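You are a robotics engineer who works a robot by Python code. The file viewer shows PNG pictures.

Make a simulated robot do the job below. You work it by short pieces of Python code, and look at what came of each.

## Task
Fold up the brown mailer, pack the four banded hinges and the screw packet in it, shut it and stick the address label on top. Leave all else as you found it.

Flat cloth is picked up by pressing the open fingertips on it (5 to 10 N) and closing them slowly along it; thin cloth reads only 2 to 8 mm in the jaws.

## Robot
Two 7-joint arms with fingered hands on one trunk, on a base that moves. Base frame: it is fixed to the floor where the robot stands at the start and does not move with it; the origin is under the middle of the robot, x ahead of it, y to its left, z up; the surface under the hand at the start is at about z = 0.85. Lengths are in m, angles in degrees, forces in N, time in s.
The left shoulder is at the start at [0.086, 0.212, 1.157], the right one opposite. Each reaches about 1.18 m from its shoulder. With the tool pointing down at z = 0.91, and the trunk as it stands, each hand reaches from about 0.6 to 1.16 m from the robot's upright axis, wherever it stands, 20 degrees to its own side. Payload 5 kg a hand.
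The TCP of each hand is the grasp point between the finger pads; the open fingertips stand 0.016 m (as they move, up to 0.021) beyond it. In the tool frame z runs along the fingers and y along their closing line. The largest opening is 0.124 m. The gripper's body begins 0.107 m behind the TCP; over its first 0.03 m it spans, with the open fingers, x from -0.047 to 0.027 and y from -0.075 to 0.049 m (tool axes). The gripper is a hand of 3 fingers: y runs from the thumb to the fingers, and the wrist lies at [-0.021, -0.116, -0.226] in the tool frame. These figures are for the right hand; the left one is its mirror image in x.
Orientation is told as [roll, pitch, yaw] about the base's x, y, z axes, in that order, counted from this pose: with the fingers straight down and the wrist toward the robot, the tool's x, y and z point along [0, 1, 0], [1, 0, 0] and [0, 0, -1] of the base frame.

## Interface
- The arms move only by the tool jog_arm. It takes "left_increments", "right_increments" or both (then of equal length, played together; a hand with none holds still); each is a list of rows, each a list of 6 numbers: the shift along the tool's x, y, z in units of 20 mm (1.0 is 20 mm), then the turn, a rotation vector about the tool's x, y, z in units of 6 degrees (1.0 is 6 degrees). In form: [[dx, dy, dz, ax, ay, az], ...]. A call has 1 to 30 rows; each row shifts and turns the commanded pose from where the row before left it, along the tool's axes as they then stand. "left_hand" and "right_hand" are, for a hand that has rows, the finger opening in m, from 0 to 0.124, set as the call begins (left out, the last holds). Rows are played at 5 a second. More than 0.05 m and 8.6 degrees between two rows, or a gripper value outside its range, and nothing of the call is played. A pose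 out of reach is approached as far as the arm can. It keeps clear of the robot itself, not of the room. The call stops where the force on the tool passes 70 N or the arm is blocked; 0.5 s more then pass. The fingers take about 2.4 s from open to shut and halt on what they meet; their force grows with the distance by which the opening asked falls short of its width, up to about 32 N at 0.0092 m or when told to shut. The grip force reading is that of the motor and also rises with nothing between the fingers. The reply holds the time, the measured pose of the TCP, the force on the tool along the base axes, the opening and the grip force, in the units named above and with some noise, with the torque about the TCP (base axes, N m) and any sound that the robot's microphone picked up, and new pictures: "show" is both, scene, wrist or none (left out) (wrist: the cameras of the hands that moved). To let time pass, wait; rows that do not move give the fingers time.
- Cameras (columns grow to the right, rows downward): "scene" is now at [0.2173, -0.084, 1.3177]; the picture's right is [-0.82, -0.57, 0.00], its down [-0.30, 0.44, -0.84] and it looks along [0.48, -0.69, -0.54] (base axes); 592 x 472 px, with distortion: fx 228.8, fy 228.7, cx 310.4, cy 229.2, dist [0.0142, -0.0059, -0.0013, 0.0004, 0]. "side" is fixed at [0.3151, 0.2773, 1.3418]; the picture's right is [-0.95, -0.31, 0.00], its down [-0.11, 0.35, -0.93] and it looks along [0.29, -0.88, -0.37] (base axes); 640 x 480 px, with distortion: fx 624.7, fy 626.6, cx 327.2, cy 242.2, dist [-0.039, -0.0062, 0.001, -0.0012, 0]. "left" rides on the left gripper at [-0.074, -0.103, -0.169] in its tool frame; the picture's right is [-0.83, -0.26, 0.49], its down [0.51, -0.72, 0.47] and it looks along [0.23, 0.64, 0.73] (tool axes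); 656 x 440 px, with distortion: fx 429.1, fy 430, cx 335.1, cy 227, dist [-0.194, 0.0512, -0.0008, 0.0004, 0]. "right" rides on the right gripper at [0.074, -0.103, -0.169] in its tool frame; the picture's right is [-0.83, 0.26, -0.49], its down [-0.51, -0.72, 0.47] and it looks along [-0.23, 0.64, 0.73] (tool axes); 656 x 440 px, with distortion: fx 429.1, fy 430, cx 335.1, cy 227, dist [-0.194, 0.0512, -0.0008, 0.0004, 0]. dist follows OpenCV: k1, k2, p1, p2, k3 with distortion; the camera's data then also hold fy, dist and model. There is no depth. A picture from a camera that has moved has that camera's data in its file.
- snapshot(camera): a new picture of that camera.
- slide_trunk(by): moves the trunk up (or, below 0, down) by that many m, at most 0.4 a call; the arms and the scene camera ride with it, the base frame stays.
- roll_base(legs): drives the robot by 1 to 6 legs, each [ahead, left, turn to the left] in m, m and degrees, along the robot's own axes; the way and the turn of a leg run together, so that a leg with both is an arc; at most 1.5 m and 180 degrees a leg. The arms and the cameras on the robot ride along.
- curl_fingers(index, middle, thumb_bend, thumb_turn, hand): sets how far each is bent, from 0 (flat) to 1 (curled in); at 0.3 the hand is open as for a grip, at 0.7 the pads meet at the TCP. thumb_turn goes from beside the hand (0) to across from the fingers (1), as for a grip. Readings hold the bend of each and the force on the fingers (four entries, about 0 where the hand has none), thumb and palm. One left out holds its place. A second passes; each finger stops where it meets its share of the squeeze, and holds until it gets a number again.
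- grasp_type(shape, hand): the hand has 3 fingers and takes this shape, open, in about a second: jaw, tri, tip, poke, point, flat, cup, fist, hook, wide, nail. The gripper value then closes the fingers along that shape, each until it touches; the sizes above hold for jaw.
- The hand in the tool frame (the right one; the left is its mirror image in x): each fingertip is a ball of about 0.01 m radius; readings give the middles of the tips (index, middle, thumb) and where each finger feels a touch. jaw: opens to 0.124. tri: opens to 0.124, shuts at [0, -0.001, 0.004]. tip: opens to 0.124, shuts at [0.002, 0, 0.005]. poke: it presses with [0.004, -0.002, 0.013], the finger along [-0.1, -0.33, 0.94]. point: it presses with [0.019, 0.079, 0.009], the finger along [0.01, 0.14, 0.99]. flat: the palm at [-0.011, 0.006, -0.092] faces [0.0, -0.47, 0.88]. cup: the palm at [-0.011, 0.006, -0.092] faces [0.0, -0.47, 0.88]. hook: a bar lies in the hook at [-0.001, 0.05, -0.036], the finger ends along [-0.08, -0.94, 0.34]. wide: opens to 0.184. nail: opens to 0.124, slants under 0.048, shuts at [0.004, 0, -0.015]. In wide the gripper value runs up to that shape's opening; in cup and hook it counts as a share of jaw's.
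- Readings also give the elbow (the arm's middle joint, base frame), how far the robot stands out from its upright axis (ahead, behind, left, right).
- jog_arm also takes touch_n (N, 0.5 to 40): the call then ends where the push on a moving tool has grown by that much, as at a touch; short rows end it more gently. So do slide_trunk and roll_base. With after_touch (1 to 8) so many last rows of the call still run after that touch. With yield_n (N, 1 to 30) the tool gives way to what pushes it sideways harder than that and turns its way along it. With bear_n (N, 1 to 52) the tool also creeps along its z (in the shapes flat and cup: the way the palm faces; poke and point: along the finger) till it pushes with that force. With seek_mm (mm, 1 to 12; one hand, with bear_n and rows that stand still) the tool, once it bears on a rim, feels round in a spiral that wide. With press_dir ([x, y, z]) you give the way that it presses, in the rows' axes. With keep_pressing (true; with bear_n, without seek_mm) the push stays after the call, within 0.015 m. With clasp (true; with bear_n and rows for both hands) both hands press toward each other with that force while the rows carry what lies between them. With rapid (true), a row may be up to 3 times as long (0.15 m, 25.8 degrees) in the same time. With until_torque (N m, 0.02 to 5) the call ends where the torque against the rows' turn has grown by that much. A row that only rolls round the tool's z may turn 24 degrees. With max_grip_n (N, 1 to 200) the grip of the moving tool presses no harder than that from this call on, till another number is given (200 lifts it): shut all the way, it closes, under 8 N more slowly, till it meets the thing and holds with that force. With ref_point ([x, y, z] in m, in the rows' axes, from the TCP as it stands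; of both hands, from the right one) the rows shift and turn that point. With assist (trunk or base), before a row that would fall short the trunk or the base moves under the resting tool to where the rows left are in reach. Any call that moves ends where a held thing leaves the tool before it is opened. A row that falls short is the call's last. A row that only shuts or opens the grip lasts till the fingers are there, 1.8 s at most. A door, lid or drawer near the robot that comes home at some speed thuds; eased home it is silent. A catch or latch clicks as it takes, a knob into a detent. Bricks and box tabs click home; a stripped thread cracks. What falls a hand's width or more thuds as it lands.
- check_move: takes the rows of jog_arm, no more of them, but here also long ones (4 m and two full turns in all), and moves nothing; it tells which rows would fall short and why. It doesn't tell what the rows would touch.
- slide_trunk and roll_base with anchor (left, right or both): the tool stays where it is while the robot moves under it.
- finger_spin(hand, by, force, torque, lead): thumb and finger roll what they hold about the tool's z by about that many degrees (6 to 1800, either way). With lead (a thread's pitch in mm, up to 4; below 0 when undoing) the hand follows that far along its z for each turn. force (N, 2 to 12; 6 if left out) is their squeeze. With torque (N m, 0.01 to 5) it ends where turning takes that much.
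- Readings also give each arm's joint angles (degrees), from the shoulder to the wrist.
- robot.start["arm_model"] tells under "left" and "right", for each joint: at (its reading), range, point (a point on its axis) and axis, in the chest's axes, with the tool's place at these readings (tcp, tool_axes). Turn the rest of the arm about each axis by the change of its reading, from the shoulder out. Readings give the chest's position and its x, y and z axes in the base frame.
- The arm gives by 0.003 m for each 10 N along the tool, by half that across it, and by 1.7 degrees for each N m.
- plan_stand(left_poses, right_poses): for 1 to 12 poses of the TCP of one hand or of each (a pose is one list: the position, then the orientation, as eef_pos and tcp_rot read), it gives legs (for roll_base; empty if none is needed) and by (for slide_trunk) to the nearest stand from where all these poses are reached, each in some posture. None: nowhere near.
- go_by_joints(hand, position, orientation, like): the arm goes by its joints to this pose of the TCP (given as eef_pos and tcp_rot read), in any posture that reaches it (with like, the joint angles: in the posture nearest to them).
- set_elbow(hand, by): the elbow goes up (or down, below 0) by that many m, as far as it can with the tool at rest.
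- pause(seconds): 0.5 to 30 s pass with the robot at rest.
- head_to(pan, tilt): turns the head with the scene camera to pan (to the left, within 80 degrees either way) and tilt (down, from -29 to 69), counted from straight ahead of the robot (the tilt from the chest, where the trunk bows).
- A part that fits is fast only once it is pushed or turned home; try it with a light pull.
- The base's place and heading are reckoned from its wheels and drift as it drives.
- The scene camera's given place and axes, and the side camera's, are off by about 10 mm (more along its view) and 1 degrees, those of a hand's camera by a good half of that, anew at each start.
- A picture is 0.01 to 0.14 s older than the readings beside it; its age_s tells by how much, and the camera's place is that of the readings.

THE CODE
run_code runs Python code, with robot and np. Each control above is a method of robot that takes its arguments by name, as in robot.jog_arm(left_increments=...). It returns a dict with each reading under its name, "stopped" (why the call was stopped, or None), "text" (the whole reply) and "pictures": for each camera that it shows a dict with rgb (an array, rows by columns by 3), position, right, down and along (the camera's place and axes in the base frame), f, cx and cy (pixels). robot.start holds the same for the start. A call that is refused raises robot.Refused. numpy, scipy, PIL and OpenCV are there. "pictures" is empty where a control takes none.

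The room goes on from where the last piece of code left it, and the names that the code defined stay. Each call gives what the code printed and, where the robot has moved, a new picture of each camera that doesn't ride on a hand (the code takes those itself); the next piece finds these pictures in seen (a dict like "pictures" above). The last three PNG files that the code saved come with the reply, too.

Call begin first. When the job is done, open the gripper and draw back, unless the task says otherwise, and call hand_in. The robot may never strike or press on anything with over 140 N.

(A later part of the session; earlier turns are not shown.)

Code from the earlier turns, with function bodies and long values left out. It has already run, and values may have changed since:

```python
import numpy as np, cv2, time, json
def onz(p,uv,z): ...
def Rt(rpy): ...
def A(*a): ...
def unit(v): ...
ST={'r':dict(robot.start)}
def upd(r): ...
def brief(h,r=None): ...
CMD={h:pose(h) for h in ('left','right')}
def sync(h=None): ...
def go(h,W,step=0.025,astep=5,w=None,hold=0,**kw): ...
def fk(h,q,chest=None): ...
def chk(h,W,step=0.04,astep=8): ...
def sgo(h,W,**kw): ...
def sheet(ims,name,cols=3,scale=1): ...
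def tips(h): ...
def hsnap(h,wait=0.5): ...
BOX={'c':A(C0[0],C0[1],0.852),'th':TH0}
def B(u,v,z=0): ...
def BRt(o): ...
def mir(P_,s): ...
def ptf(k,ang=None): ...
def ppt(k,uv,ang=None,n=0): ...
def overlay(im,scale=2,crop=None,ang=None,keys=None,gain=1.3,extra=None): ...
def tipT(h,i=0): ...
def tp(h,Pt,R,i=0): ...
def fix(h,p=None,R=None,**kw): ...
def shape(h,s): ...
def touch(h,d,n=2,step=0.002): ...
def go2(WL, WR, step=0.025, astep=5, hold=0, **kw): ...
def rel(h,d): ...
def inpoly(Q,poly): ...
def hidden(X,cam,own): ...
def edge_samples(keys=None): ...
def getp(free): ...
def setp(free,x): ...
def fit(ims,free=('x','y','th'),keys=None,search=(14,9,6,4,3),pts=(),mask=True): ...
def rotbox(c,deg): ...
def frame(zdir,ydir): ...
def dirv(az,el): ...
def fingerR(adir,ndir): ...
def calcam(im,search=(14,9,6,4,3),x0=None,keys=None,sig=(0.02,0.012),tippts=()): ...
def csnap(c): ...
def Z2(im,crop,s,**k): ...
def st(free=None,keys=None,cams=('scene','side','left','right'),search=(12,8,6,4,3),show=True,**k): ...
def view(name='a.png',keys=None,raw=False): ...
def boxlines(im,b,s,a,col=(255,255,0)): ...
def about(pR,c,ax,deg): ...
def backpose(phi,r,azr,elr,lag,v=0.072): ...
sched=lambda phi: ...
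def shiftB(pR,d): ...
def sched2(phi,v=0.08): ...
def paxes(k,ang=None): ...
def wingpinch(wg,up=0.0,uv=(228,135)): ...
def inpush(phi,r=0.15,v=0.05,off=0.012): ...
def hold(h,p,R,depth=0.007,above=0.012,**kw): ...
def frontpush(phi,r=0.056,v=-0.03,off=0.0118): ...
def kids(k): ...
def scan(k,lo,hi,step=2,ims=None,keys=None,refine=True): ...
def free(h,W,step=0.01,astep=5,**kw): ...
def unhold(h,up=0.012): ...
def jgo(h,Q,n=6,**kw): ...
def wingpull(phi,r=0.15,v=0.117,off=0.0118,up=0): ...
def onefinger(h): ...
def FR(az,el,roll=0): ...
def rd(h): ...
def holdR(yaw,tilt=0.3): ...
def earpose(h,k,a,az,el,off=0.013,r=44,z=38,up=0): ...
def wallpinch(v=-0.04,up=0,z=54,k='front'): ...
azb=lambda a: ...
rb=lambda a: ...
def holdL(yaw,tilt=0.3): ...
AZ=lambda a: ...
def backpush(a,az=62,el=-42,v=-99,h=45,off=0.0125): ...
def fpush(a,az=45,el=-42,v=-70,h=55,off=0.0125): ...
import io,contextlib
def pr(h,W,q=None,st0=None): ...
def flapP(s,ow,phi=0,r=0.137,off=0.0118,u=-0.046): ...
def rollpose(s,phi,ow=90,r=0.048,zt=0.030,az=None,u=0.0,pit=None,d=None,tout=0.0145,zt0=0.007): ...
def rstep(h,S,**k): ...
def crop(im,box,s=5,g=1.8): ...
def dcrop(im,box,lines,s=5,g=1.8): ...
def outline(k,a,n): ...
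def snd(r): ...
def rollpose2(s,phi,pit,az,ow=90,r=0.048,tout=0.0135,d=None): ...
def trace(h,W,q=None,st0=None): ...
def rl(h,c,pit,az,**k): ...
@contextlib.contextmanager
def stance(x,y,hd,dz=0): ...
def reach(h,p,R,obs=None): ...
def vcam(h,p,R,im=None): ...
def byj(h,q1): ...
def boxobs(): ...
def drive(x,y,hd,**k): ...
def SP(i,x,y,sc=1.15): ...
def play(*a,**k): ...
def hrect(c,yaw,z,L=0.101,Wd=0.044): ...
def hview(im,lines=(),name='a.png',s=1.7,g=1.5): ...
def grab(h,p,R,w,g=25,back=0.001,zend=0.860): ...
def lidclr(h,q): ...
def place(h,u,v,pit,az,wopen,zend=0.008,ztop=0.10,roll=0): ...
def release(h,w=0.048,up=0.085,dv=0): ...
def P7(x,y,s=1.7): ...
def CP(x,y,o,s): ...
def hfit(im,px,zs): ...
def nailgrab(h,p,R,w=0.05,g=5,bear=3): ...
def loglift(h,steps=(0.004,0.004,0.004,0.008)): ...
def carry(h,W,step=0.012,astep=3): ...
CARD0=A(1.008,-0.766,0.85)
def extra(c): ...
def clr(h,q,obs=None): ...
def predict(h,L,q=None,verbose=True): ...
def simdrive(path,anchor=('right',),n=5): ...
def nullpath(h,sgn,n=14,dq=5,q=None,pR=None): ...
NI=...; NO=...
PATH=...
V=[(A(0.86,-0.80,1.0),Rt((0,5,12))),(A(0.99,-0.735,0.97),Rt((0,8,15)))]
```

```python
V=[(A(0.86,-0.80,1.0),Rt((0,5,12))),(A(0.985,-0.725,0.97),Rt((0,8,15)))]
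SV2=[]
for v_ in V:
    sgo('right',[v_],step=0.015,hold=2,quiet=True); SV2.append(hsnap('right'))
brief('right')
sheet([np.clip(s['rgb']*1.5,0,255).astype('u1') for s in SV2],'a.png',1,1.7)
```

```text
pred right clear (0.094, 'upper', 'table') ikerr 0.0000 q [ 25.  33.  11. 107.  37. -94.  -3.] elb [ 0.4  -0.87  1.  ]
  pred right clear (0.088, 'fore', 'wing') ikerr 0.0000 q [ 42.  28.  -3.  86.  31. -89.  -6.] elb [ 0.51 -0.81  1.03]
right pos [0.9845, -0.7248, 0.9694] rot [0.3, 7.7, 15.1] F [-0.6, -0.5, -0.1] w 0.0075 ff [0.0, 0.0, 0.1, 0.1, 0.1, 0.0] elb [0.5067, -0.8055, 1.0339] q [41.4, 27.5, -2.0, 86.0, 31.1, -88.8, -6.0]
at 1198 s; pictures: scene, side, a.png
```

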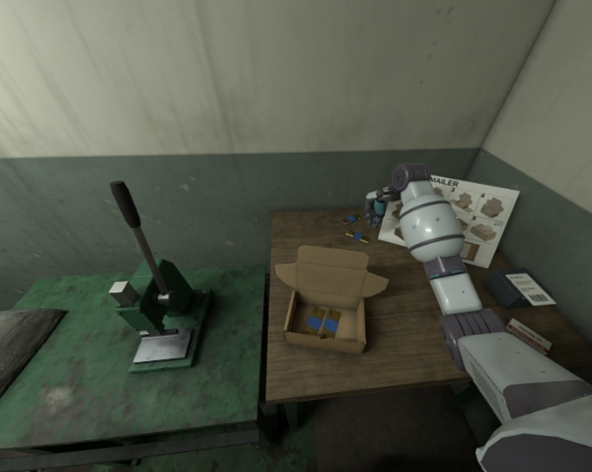

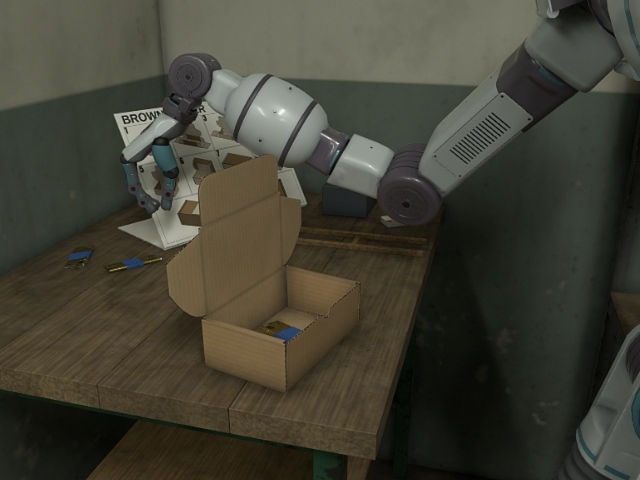

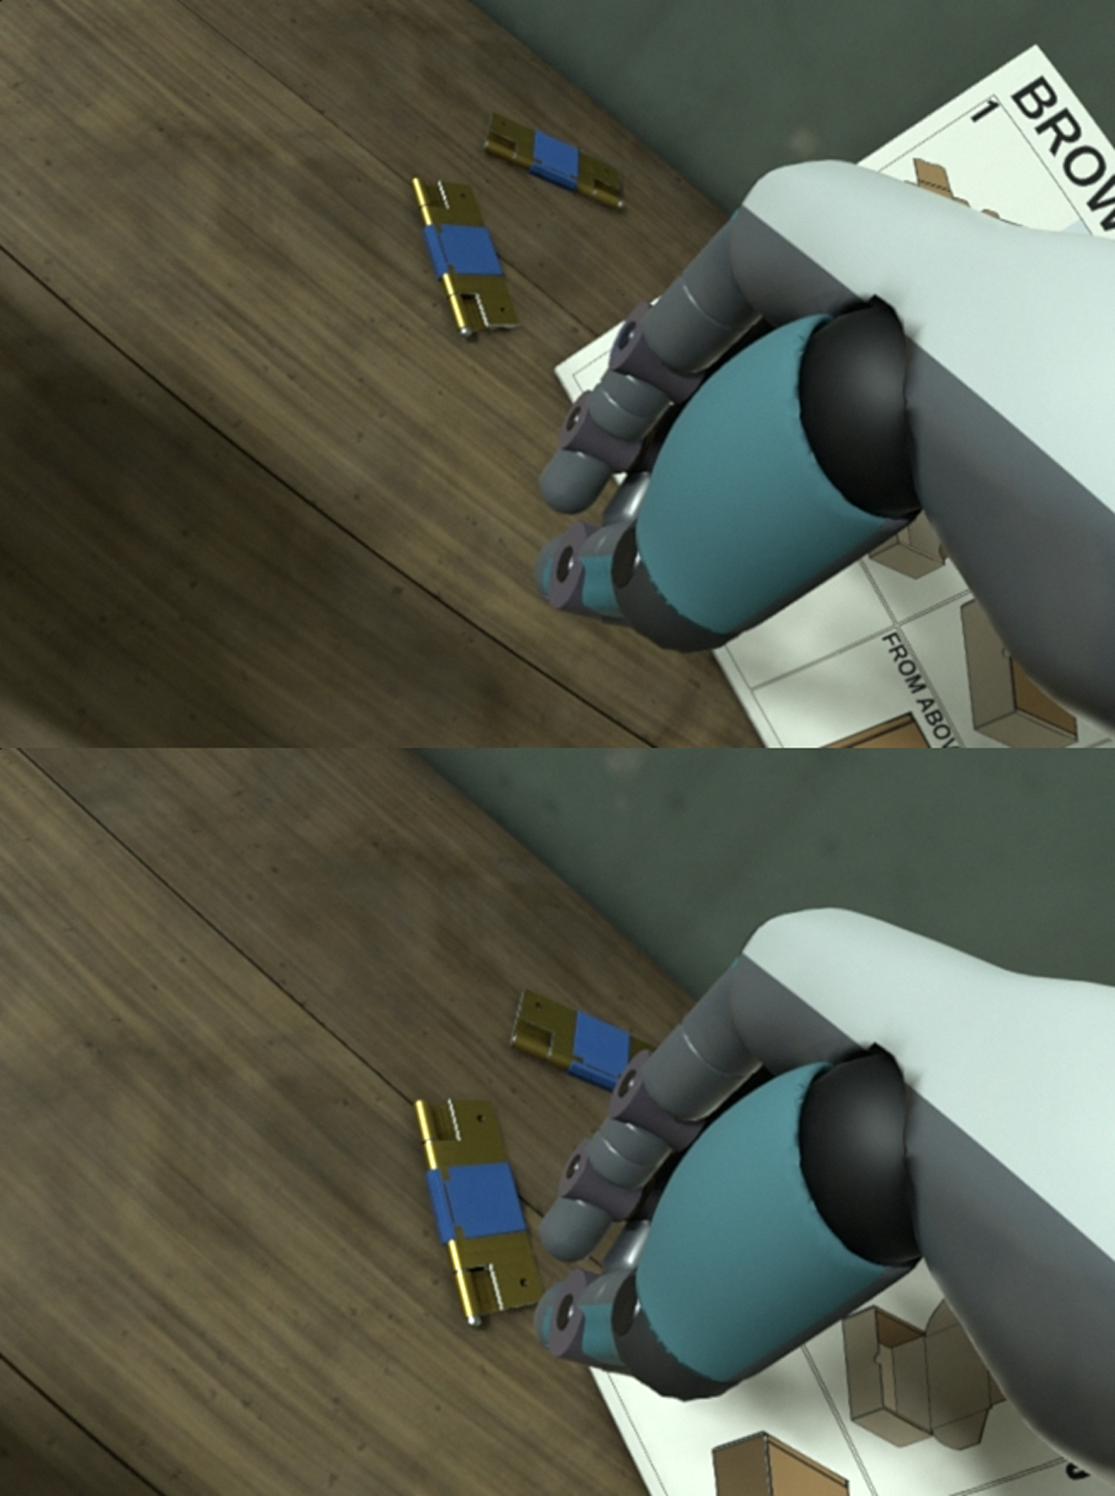

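```python
cA,yA=hfit(SV2[0],[P7(*p_) for p_ in ((414,178),(461,333),(471,183),(518,325))],(0.855,0.855,0.853,0.853))
cB,yB=hfit(SV2[0],[P7(*p_) for p_ in ((484,152),(621,210),(493,114),(624,170))],(0.855,0.855,0.853,0.853))
print(onz(SV2[0],P7(555,370),0.852))
def presson(h,c,R,depth=0.003):
    p=A(c[0],c[1],0.90)-R@A(-0.003,0.003,0.005)*A(1,1,0)
    sgo(h,[(p+A(0,0,0.02),R),(p,R)],step=0.015,hold=1,quiet=True); fix(h,p,R)
    with contextlib.redirect_stdout(io.StringIO()): r=go(h,[(p-A(0,0,0.04),R)],step=0.003,touch_n=2,quiet=True)
    print('touch',r[h+'_eef_pos'],r[h+'_finger forces'])
    r=go(h,[rel(h,(0,0,-depth))],step=0.002,hold=3,quiet=True); print(r[h+'_eef_pos'],r[h+'_mean force'],r[h+'_finger forces'])
presson('right',cA,Rt((0,0,18)))
r=go('right',[rel('right',(-0.04,0,0))],step=0.005,hold=2,quiet=True); brief('right')
hview(hsnap('right'),s=1.3)
```

```text
[ 1.0387 -0.6927  0.854 ] -37.5 W 0.0391 L 0.10565
[ 1.1583 -0.6908  0.854 ] 28.0 W 0.04345 L 0.10595
[[ 1.0162 -0.7784  0.852 ]]
  pred right clear (0.05, 'fore', 'wing') ikerr 0.0000 q [ 41.  23.  -3.  77.  30. -72. -12.] elb [ 0.5  -0.78  1.02]
touch [1.0339, -0.6909, 0.8746] [0.0, 0.1, 0.1, 0.0, 0.4, 0.1]
[1.0324, -0.6916, 0.8733] [-0.45, 0.25, 7.08] [0.1, 0.0, 0.1, 0.0, 5.9, 0.0]
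right pos [0.9944, -0.6914, 0.8725] rot [-0.1, -0.2, 17.7] F [0.7, 1.1, 2.8] w 0.0052 ff [0.0, 3.6, 0.0, 0.1, 0.0, 0.1] elb [0.4642, -0.7897, 0.9894] q [34.3, 24.2, -2.3, 83.5, 30.5, -71.6, -10.2]
at 1207 s; pictures: scene, side, a.png
```

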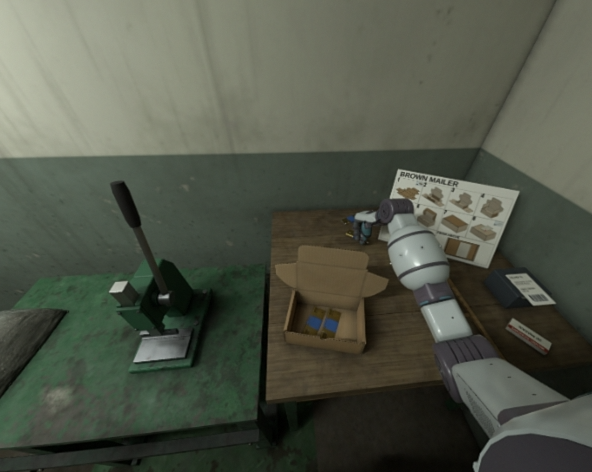

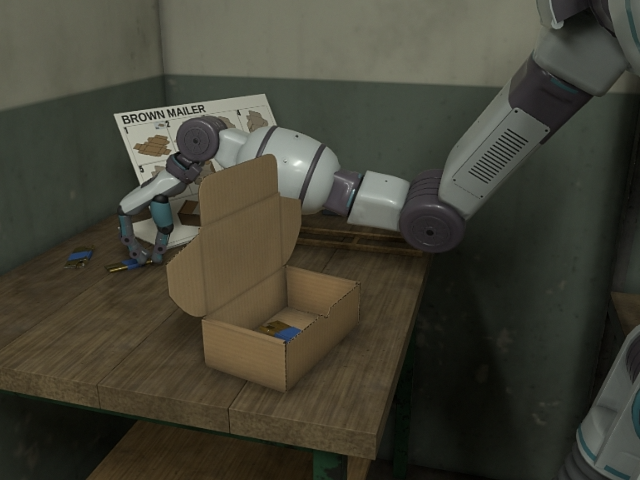

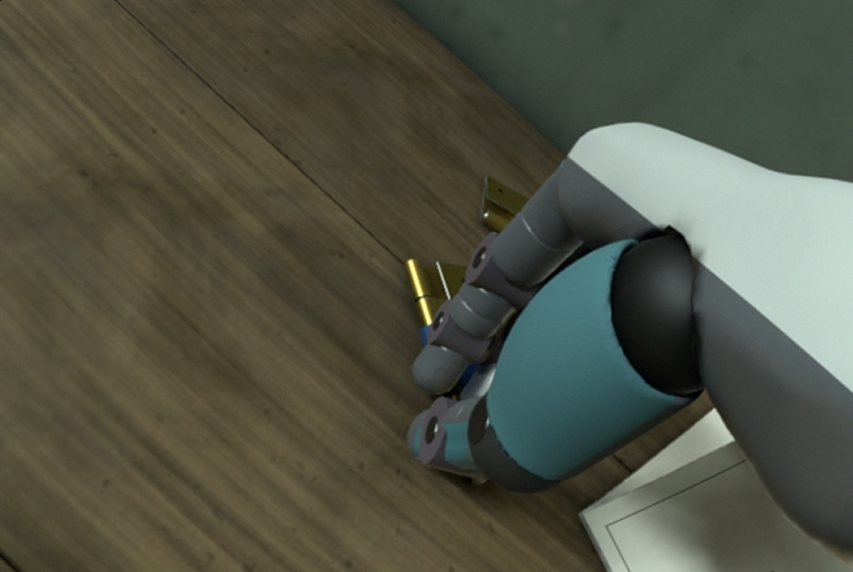

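```python
free('right',[rel('right',(0,0,0.03))],step=0.008)
sgo('right',[(A(0.96,-0.73,0.97),Rt((0,8,15)))],step=0.015,hold=2,quiet=True); I3=hsnap('right')
hview(I3,[(hrect(cA,yA,0.854,0.102,0.04),(0,255,0)),(hrect(cB,yB,0.854,0.102,0.04),(0,255,0))])
for yw in (5,0,-8): print(yw,pr('right',[(A(1.03,-0.69,0.867),Rt((0,0,yw)))]), pr('right',[(A(1.03,-0.69,0.867),Rt((5,0,yw)))])[0])
```

```text
pred right clear (0.05, 'fore', 'wing') ikerr 0.0000 q [ 39.  29.  -1.  90.  32. -90.  -5.] elb [ 0.49 -0.82  1.02]
5 ((0.025, 'fore', 'wing'), np.float64(0.0), [38.0, 21.0, -4.0, 79.0, 20.0, -70.0, 2.0], [0.49, -0.76, 1.0]) (0.034, 'fore', 'wing')
0 ((0.016, 'fore', 'wing'), np.float64(0.0), [38.0, 21.0, -4.0, 79.0, 16.0, -70.0, 8.0], [0.48, -0.76, 0.99]) (0.025, 'fore', 'wing')
-8 ((0.003, 'fore', 'wing'), np.float64(0.0), [37.0, 19.0, -4.0, 80.0, 9.0, -72.0, 16.0], [0.48, -0.75, 0.99]) (0.011, 'fore', 'wing')
at 1210 s; pictures: scene, side, a.png
```

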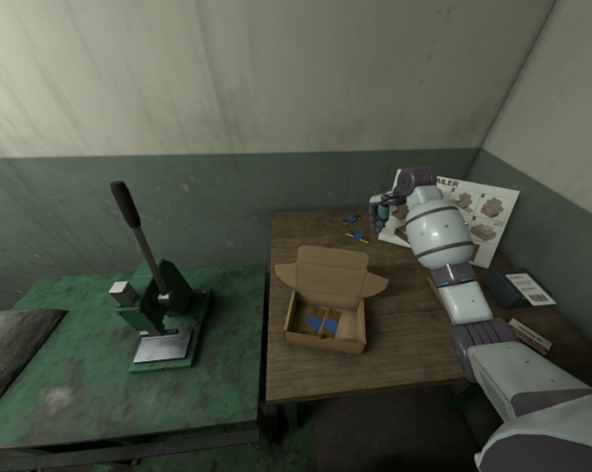

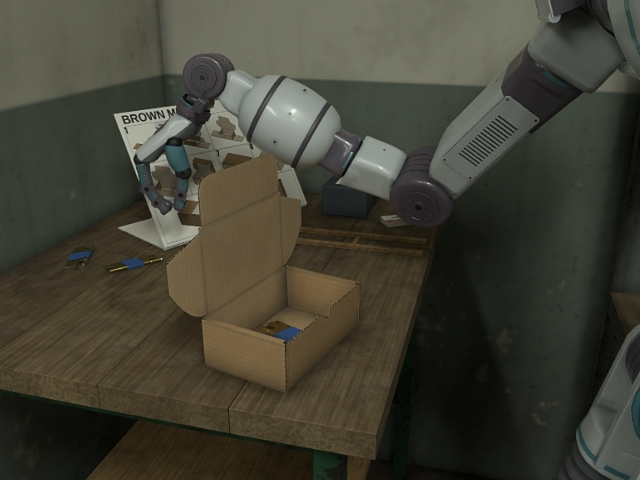

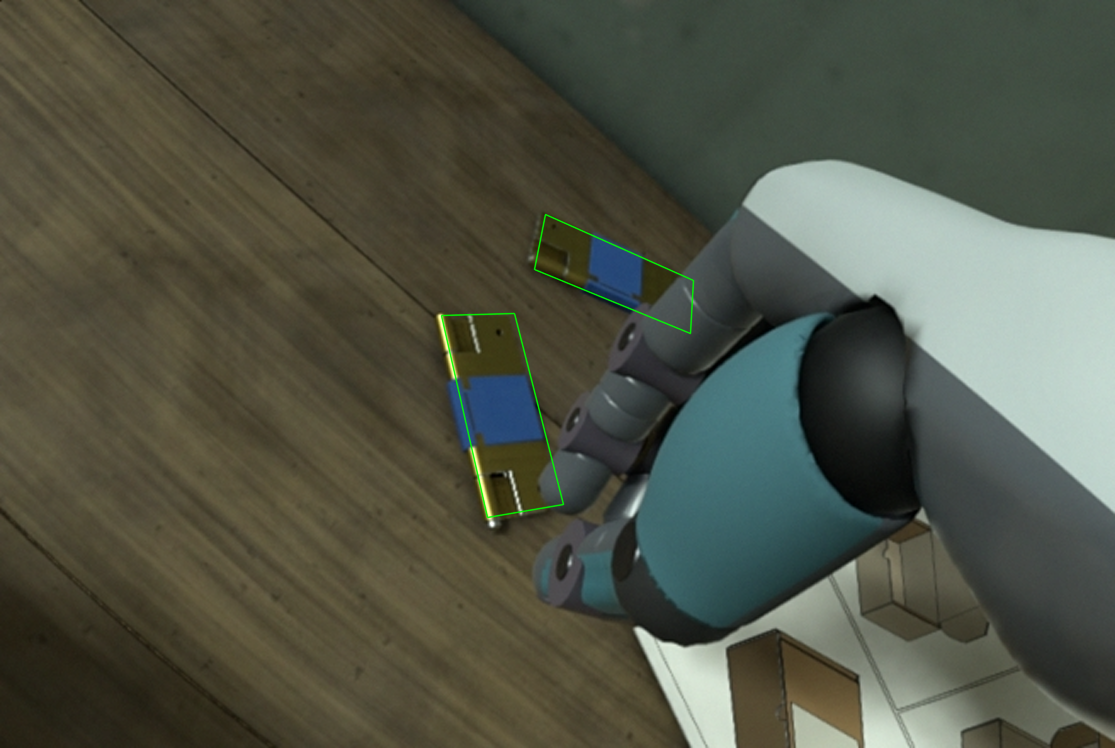

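```python
BOX['c'][:2]+=A(0.003,-0.008); CARD0=CARD0+A(0.008,-0.012,0)
def cage(h,c,R,w,wend=0.036,g=5):
    p=A(c[0],c[1],0.895)
    sgo(h,[(p+A(0,0,0.025),R),(p,R)],step=0.015,w=w,hold=3,quiet=True); fix(h,p,R)
    with contextlib.redirect_stdout(io.StringIO()): r=go(h,[(p-A(0,0,0.04),R)],step=0.003,touch_n=2,quiet=True)
    print('touch',r[h+'_eef_pos'],r[h+'_finger forces'],tips(h)[:,2])
    if tips(h)[:,2].min()>0.8635: print('too high'); return False
    z=[[0,0,0,0,0,0]]
    r=upd(robot.jog_arm(**{h+'_increments':z*16,h+'_hand':wend},bear_n=2,max_grip_n=g)); print('shut',r[h+'_eef_pos'],r[h+'_grip_width'],r[h+'_force'],r[h+'_finger forces'],r[h+'_touch'],r['stopped'])
    sync(h); return True
RC=Rt((1,-1,4))
cage('right',cA+RC@A(-0.002,0,0),RC,0.09)
hview(hsnap('right'),s=1.3)
```

```text
pred right clear (0.024, 'fore', 'wing') ikerr 0.0000 q [ 39.  22.  -3.  79.  21. -71.   3.] elb [ 0.49 -0.77  1.01]
touch [1.0387, -0.6941, 0.8664] [0.1, 0.0, 0.0, 0.0, 0.0, 0.1] [0.8629 0.8617 0.8627]
shut [1.0383, -0.6928, 0.8668] 0.0333 [0.5, 0.2, 1.6] [2.0, 0.1, 0.0, 0.0, 1.0, 0.0] [[0.0119, 0.0262, 0.0164], None, [-0.0029, -0.0225, 0.0083]] None
at 1222 s; pictures: scene, side, a.png
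```

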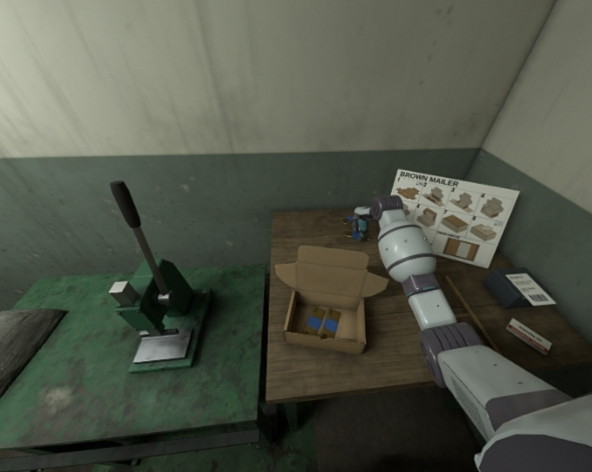

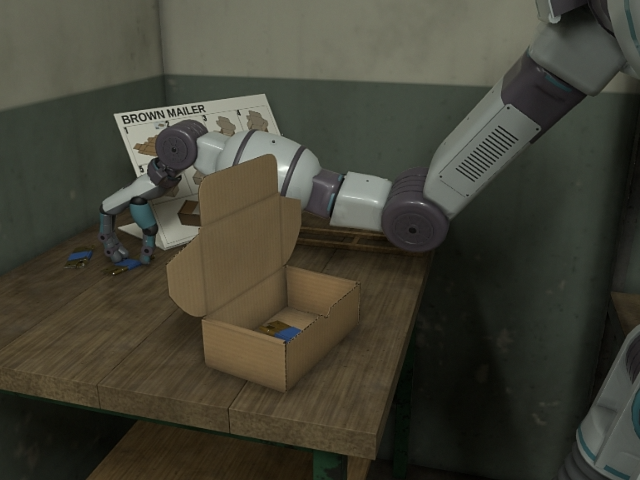

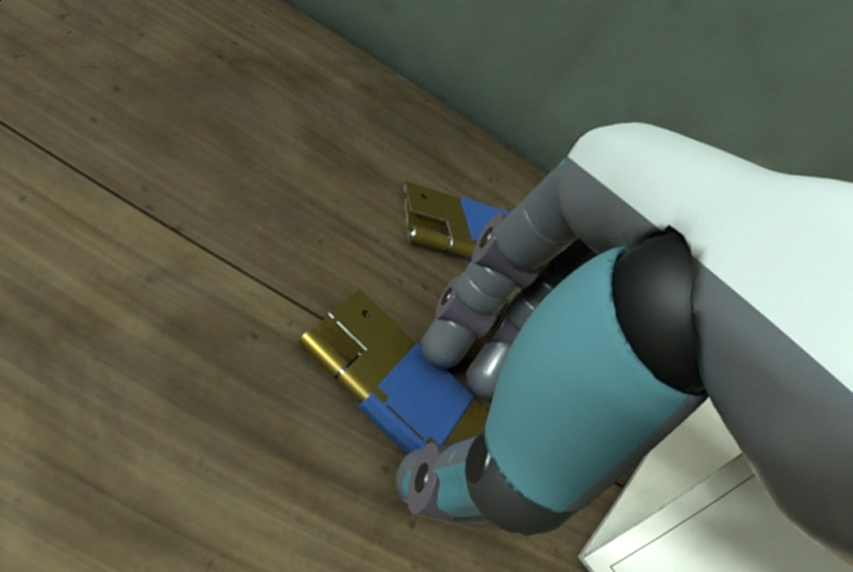

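```python
def slide(h,xy,R,step=0.008):
    p=A(xy[0],xy[1],CMD[h][0][2]); 
    if not chk(h,[(p,R)]): raise RuntimeError('not clear')
    with contextlib.redirect_stdout(io.StringIO()): r=go(h,[(p,R)],step=step,astep=2,hold=1,bear_n=1.5,quiet=True)
    sync(h); print(r[h+'_eef_pos'],r[h+'_tcp_rot'],r[h+'_grip_width'],r[h+'_force'],r[h+'_finger forces'],r['stopped']); return r
slide('right',(0.97,-0.70),Rt((1,-1,16)))
hview(hsnap('right'),s=1.3)
```

```text
pred right clear (0.019, 'fore', 'wing') ikerr 0.0000 q [ 30.  26.  -2.  87.  32. -70.  -7.] elb [ 0.43 -0.81  0.98]
[1.0084, -0.6973, 0.8674] [1.0, -1.1, 9.1] 0.037 [-0.6, 0.1, 0.5] [0.0, 0.1, 0.0, 0.1, 0.8, 0.1] stopped in row 6 (right hand): the held thing left the tool; the commanded pose is now the measured one
at 1224 s; pictures: scene, side, a.png
```

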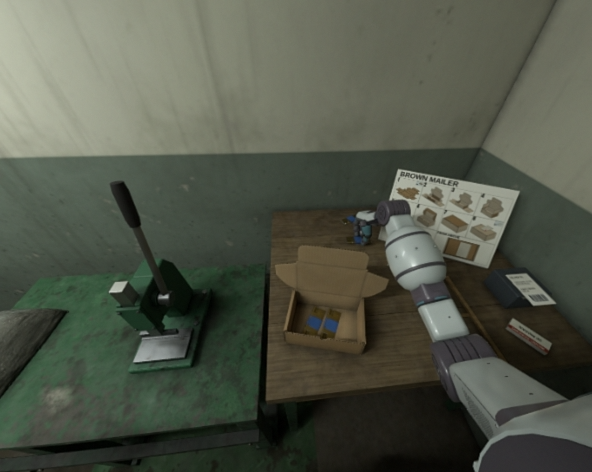

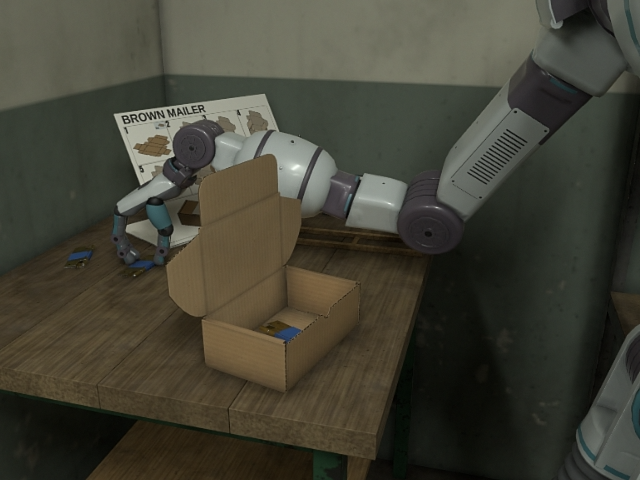

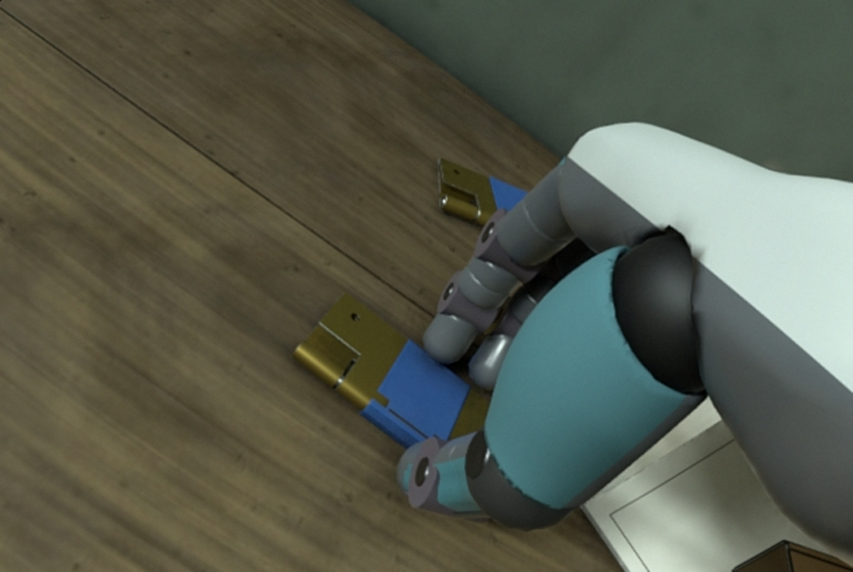

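```python
def slideto(h,xy,R):
    for _ in range(4):
        r=slide(h,xy,R)
        if not r['stopped']: return True
        if 'held thing left' not in r['stopped']: return False
ok=slideto('right',(0.92,-0.735),Rt((1,-1,18))) and slideto('right',(0.82,-0.795),Rt((1,-1,12)))
hview(hsnap('right'),s=1.3)
print(pr('right',[(A(0.72,-0.80,0.867),Rt((1,-1,8)))]),pr('right',[(A(0.69,-0.80,0.867),Rt((1,-1,8)))]))
```

```text
pred right clear (0.025, 'fore', 'wing') ikerr 0.0000 q [ 23.  30.   2.  94.  37. -72.  -9.] elb [ 0.39 -0.84  0.98]
[0.9201, -0.7341, 0.8666] [0.8, -1.4, 18.1] 0.0363 [0.7, 0.9, 2.0] [0.3, 0.0, 0.0, 0.0, 2.0, 0.0] None
  pred right clear (0.049, 'cam', 'wing') ikerr 0.0000 q [  8.  33.  12. 107.  38. -72.  -4.] elb [ 0.28 -0.88  0.97]
[0.82, -0.7959, 0.8673] [1.2, -0.7, 11.6] 0.0344 [1.1, 0.8, 3.0] [1.9, 0.0, 0.0, 0.0, 2.5, 0.0] None
((0.046, 'upper', 'shelf'), np.float64(0.0), [-6.0, 30.0, 19.0, 120.0, 36.0, -72.0, 1.0], [0.18, -0.89, 0.97]) ((0.015, 'upper', 'shelf'), np.float64(0.0), [-10.0, 29.0, 21.0, 123.0, 36.0, -71.0, 1.0], [0.15, -0.88, 0.97])
at 1232 s; pictures: scene, side, a.png
```

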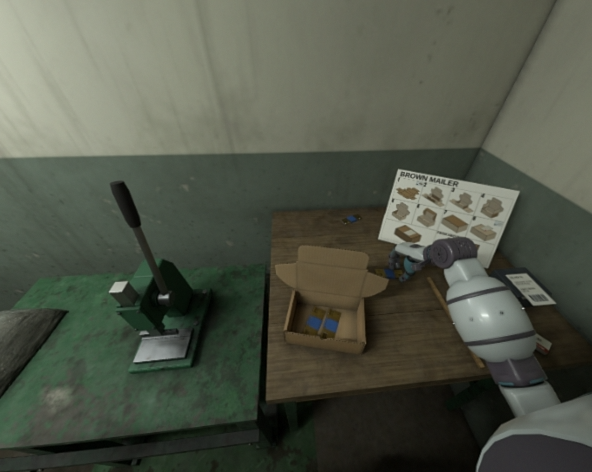

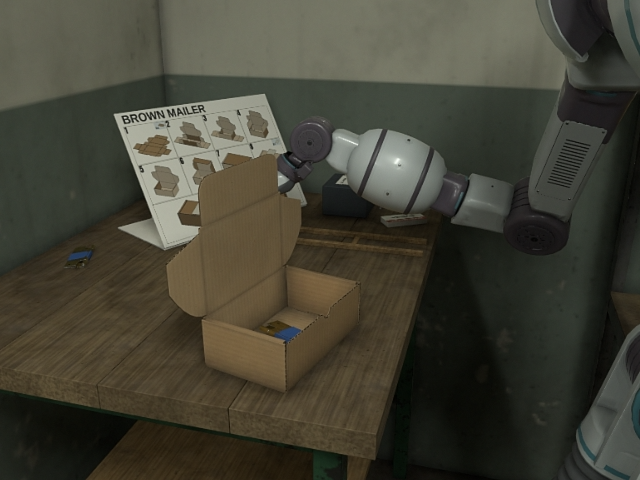

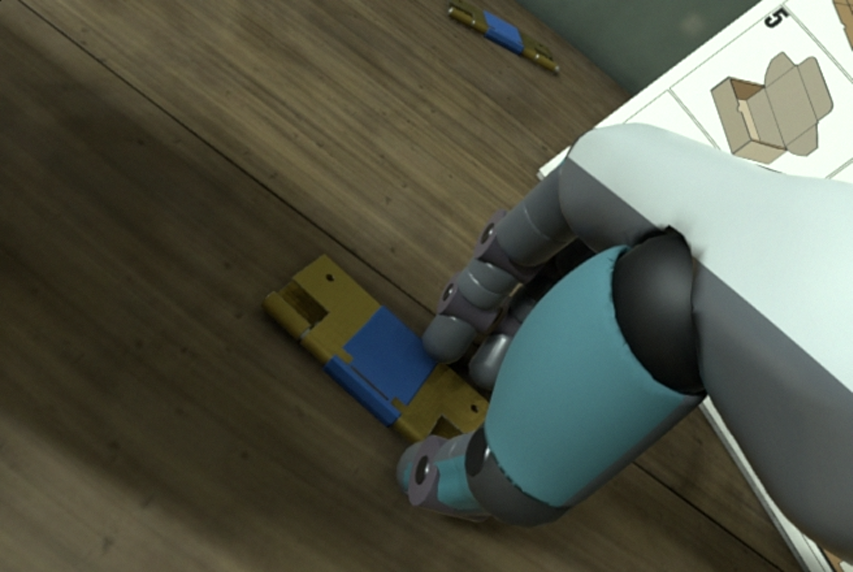

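```python
slideto('right',(0.73,-0.815),Rt((1,-1,10)))
r=go('right',[rel('right',(0,0,0.001))],w=0.055,hold=3,quiet=True)
free('right',[rel('right',(0,0,0.04))],step=0.008)
RB=Rt((1,-2,20))
W=[(A(0.85,-0.78,0.93),Rt((0,0,15))),(A(1.0,-0.70,0.93),RB),(A(cB[0],cB[1]+0.005,0.92),RB),(A(cB[0],cB[1]+0.005,0.866),RB)]
trace('right',W)
sgo('right',W[:2],step=0.02,hold=1,quiet=True); I4=hsnap('right'); hview(I4,[(hrect(cB,yB,0.854,0.102,0.04),(0,255,0))],s=1.3)
```

```text
pred right clear (0.055, 'upper', 'shelf') ikerr 0.0000 q [ -5.  32.  20. 118.  39. -71.  -2.] elb [ 0.19 -0.9   0.98]
[0.7287, -0.814, 0.8665] [0.9, -1.0, 10.2] 0.0377 [0.9, -0.3, 3.1] [0.3, 0.0, 0.1, 0.0, 2.7, 0.0] None
   [256.0, -234.0, 78.0] (0.06, 'cam', 'wing') 0.0 [15.0, 37.0, 7.0, 108.0, 41.0, -77.0, -1.0] [0.34, -0.91, 1.0]
   [388.0, -127.0, 78.0] (0.059, 'fore', 'wing') 0.0 [37.0, 30.0, -6.0, 86.0, 38.0, -73.0, -8.0] [0.47, -0.83, 1.02]
   [541.0, -84.0, 68.0] (0.057, 'upper', 'wing') 0.0 [60.0, 22.0, -12.0, 47.0, 37.0, -61.0, -21.0] [0.61, -0.75, 1.12]
   [541.0, -84.0, 14.0] (0.04, 'wrist', 'card') 0.0 [60.0, 21.0, -11.0, 41.0, 38.0, -55.0, -25.0] [0.61, -0.74, 1.11]
  pred right clear (0.059, 'cam', 'wing') ikerr 0.0000 q [ 37.  30.  -6.  86.  38. -73.  -8.] elb [ 0.47 -0.83  1.02]
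at 1242 s; pictures: scene, side, a.png
```

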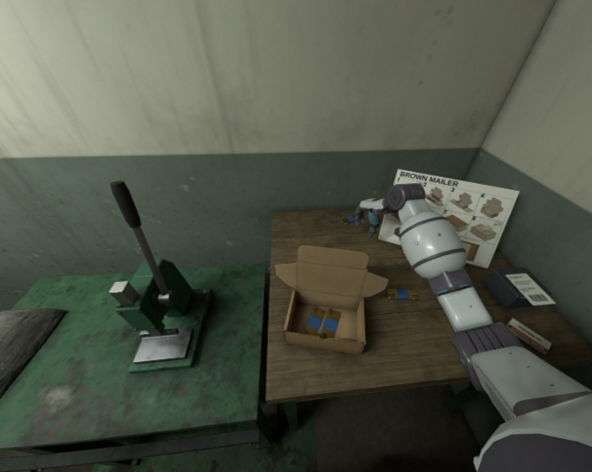

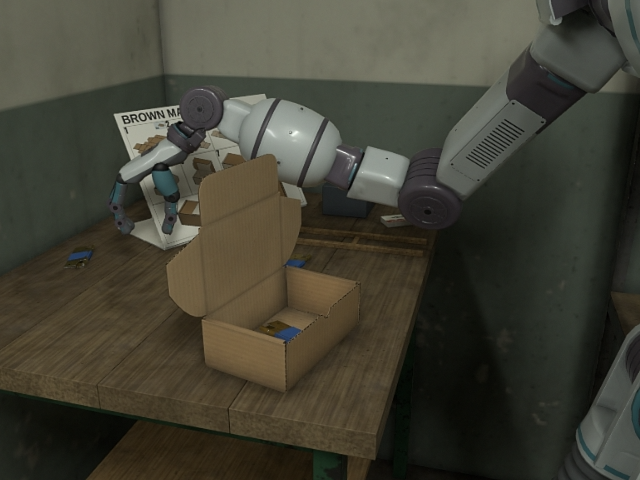

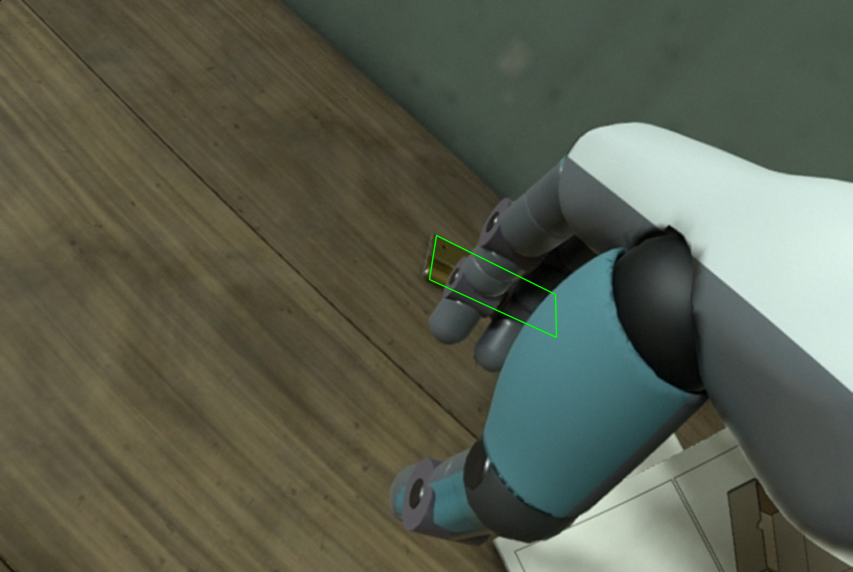

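```python
e_=onz(I4,P7(380,88,1.3),0.85)[0]; print('back edge',e_,onz(I4,P7(490,190,1.3),0.85))
if e_[0]>1.255:
    if cage('right',cB+RB@A(0.002,0,0),RB,0.066):
        ok=slideto('right',(1.06,-0.695),Rt((1,-1,12))) and slideto('right',(0.97,-0.71),Rt((1,-1,20)))
hview(hsnap('right'),s=1.3)
```

```text
back edge [ 1.24   -0.5115  0.85  ] [[ 1.2433 -0.6356  0.85  ]]
at 1242 s; pictures: scene, side, a.png
```

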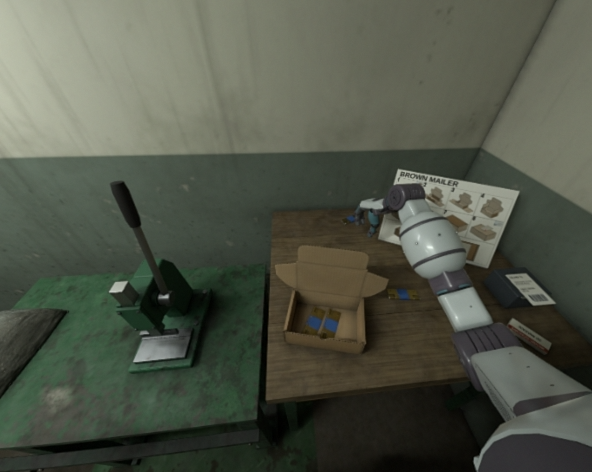

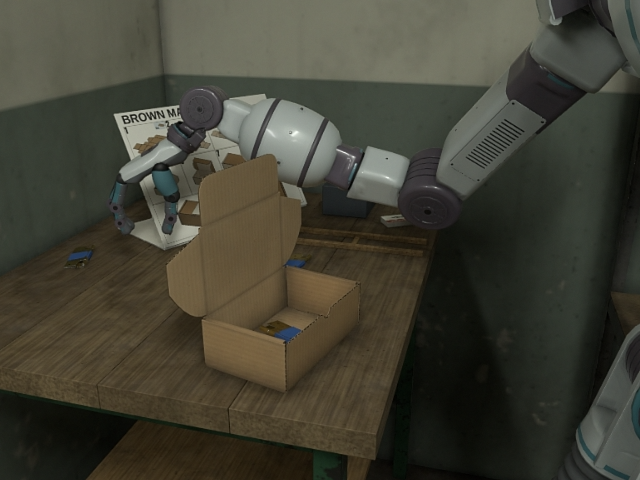

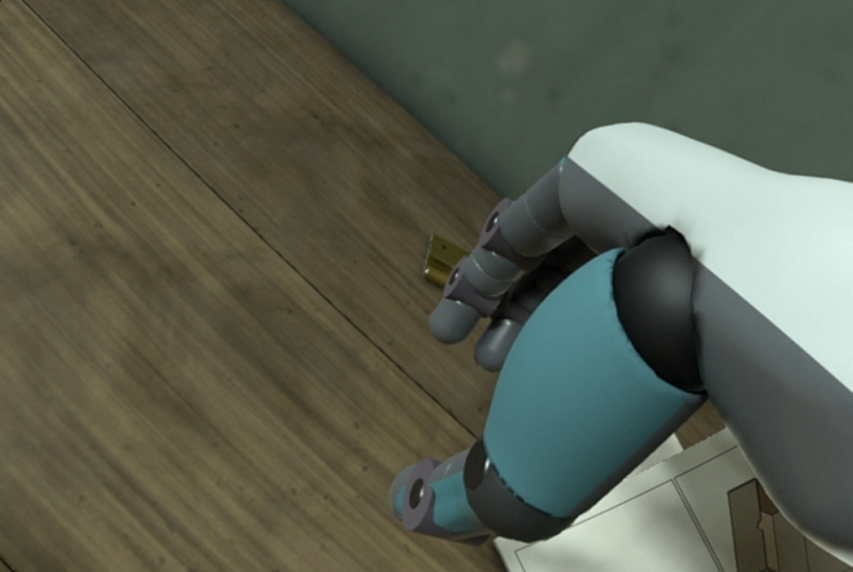

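```python
RB=Rt((1,-3,20))
if cage('right',cB+RB@A(0.002,0,0),RB,0.06):
    ok=slideto('right',(1.07,-0.69),Rt((1,-2,14))) and slideto('right',(0.97,-0.705),Rt((1,-1,18)))
hview(hsnap('right'),s=1.3)
```

```text
pred right clear (0.052, 'wrist', 'card') ikerr 0.0002 q [ 59.  22. -11.  46.  38. -58. -23.] elb [ 0.6  -0.75  1.11]
touch [1.1574, -0.6885, 0.8678] [0.1, 0.0, 0.0, 0.0, 0.5, 0.0] [0.8647 0.864  0.862 ]
shut [1.1575, -0.6888, 0.8676] 0.036 [-0.1, 0.3, 0.6] [0.1, 0.6, 0.0, 0.0, 0.0, 0.1] [None, [-0.021, 0.0247, 0.0163], None] None
  pred right clear (0.044, 'fore', 'wing') ikerr 0.0001 q [ 43.  25.  -9.  69.  32. -63.  -7.] elb [ 0.52 -0.78  1.03]
[1.0707, -0.6898, 0.8699] [1.1, -2.0, 13.9] 0.0357 [0.2, 0.5, 2.8] [0.0, 2.5, 0.1, 0.0, 0.0, 0.0] None
  pred right clear (0.038, 'fore', 'wing') ikerr 0.0000 q [ 31.  30.  -5.  87.  36. -69.  -6.] elb [ 0.44 -0.83  1.  ]
[0.9706, -0.7054, 0.8727] [1.2, -0.9, 18.1] 0.0355 [-0.5, 0.9, 0.7] [0.2, 0.8, 0.1, 0.1, 0.0, 0.0] None
at 1259 s; pictures: scene, side, a.png
```

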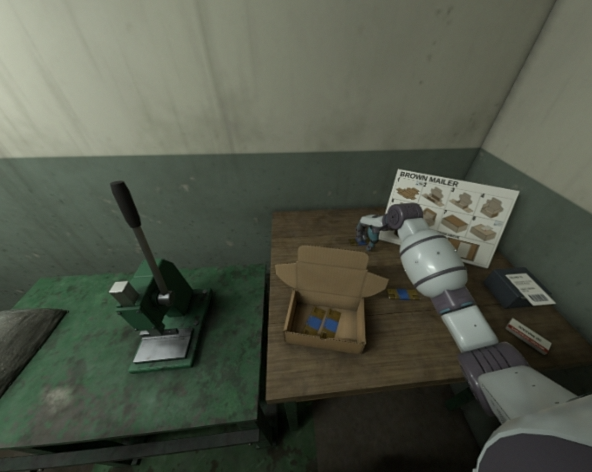

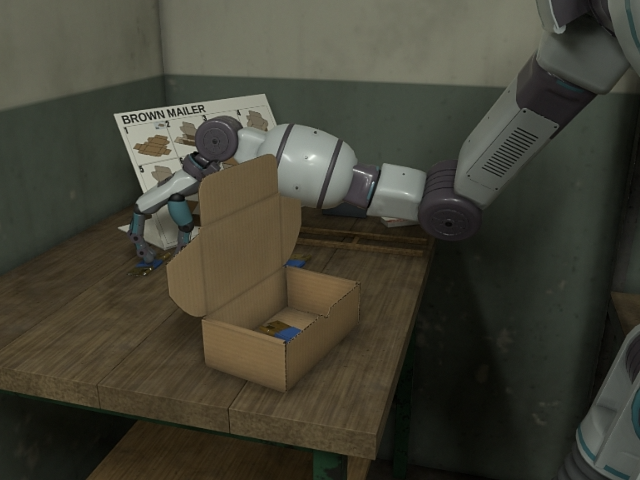

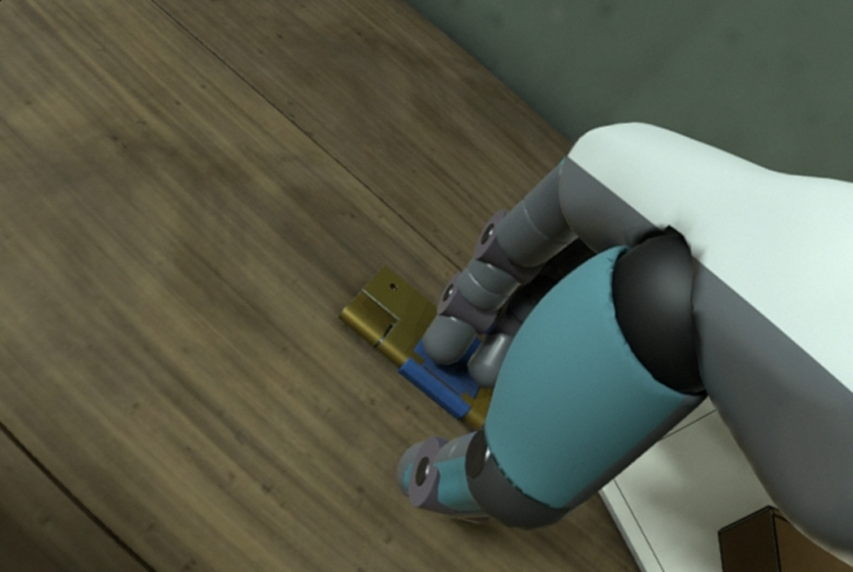

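```python
I5=hsnap('right',0)
k0=onz(I5,P7(340,316,1.3),0.855)[0]; k1=onz(I5,P7(478,424,1.3),0.855)[0]; f0=onz(I5,P7(385,264,1.3),0.853)[0]
d=unit(k1-k0); c=(k0+f0)/2+d*0.051; yaw=np.degrees(np.arctan2(-d[1],-d[0]))-90; print(c,yaw)
free('right',[rel('right',(0,0,0.025))],step=0.008)
RB=Rt((0.5,1,18))
if cage('right',c+RB@A(0.002,0,0),RB,0.062):
    ok=slideto('right',(0.93,-0.735),Rt((0.5,1,28))) and slideto('right',(0.835,-0.80),Rt((0.5,1,25)))
hview(hsnap('right'),s=1.3)
```

```text
[ 1.0032 -0.6987  0.854 ] 6.39017615150307
  pred right clear (0.048, 'fore', 'wing') ikerr 0.0000 q [ 37.  29.  -8.  83.  36. -72.  -6.] elb [ 0.48 -0.82  1.02]
touch [1.0029, -0.6966, 0.8672] [0.1, 0.5, 0.0, 0.0, 0.1, 0.1] [0.862  0.8612 0.8641]
shut [1.0013, -0.6971, 0.8683] 0.0316 [-0.1, 0.2, 1.0] [1.6, 0.0, 0.0, 0.1, 0.6, 0.0] [[0.0111, 0.0246, 0.0152], None, [-0.0019, -0.0184, 0.0103]] None
  pred right clear (0.049, 'fore', 'wing') ikerr 0.0000 q [ 27.  35.  -5.  89.  47. -71. -17.] elb [ 0.41 -0.87  1.01]
[0.9313, -0.7353, 0.8698] [0.2, 1.0, 28.0] 0.0304 [0.3, 0.2, 0.3] [1.0, 0.2, 0.0, 0.0, 0.4, 0.0] None
  pred right clear (0.076, 'cam', 'wing') ikerr 0.0000 q [ 11.  41.   6. 101.  51. -69. -14.] elb [ 0.31 -0.93  1.01]
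[0.8337, -0.7989, 0.8696] [0.3, 0.8, 25.3] 0.0295 [0.6, -0.5, 1.2] [0.6, 0.4, 0.0, 0.0, 0.7, 0.0] None
at 1278 s; pictures: scene, side, a.png
```

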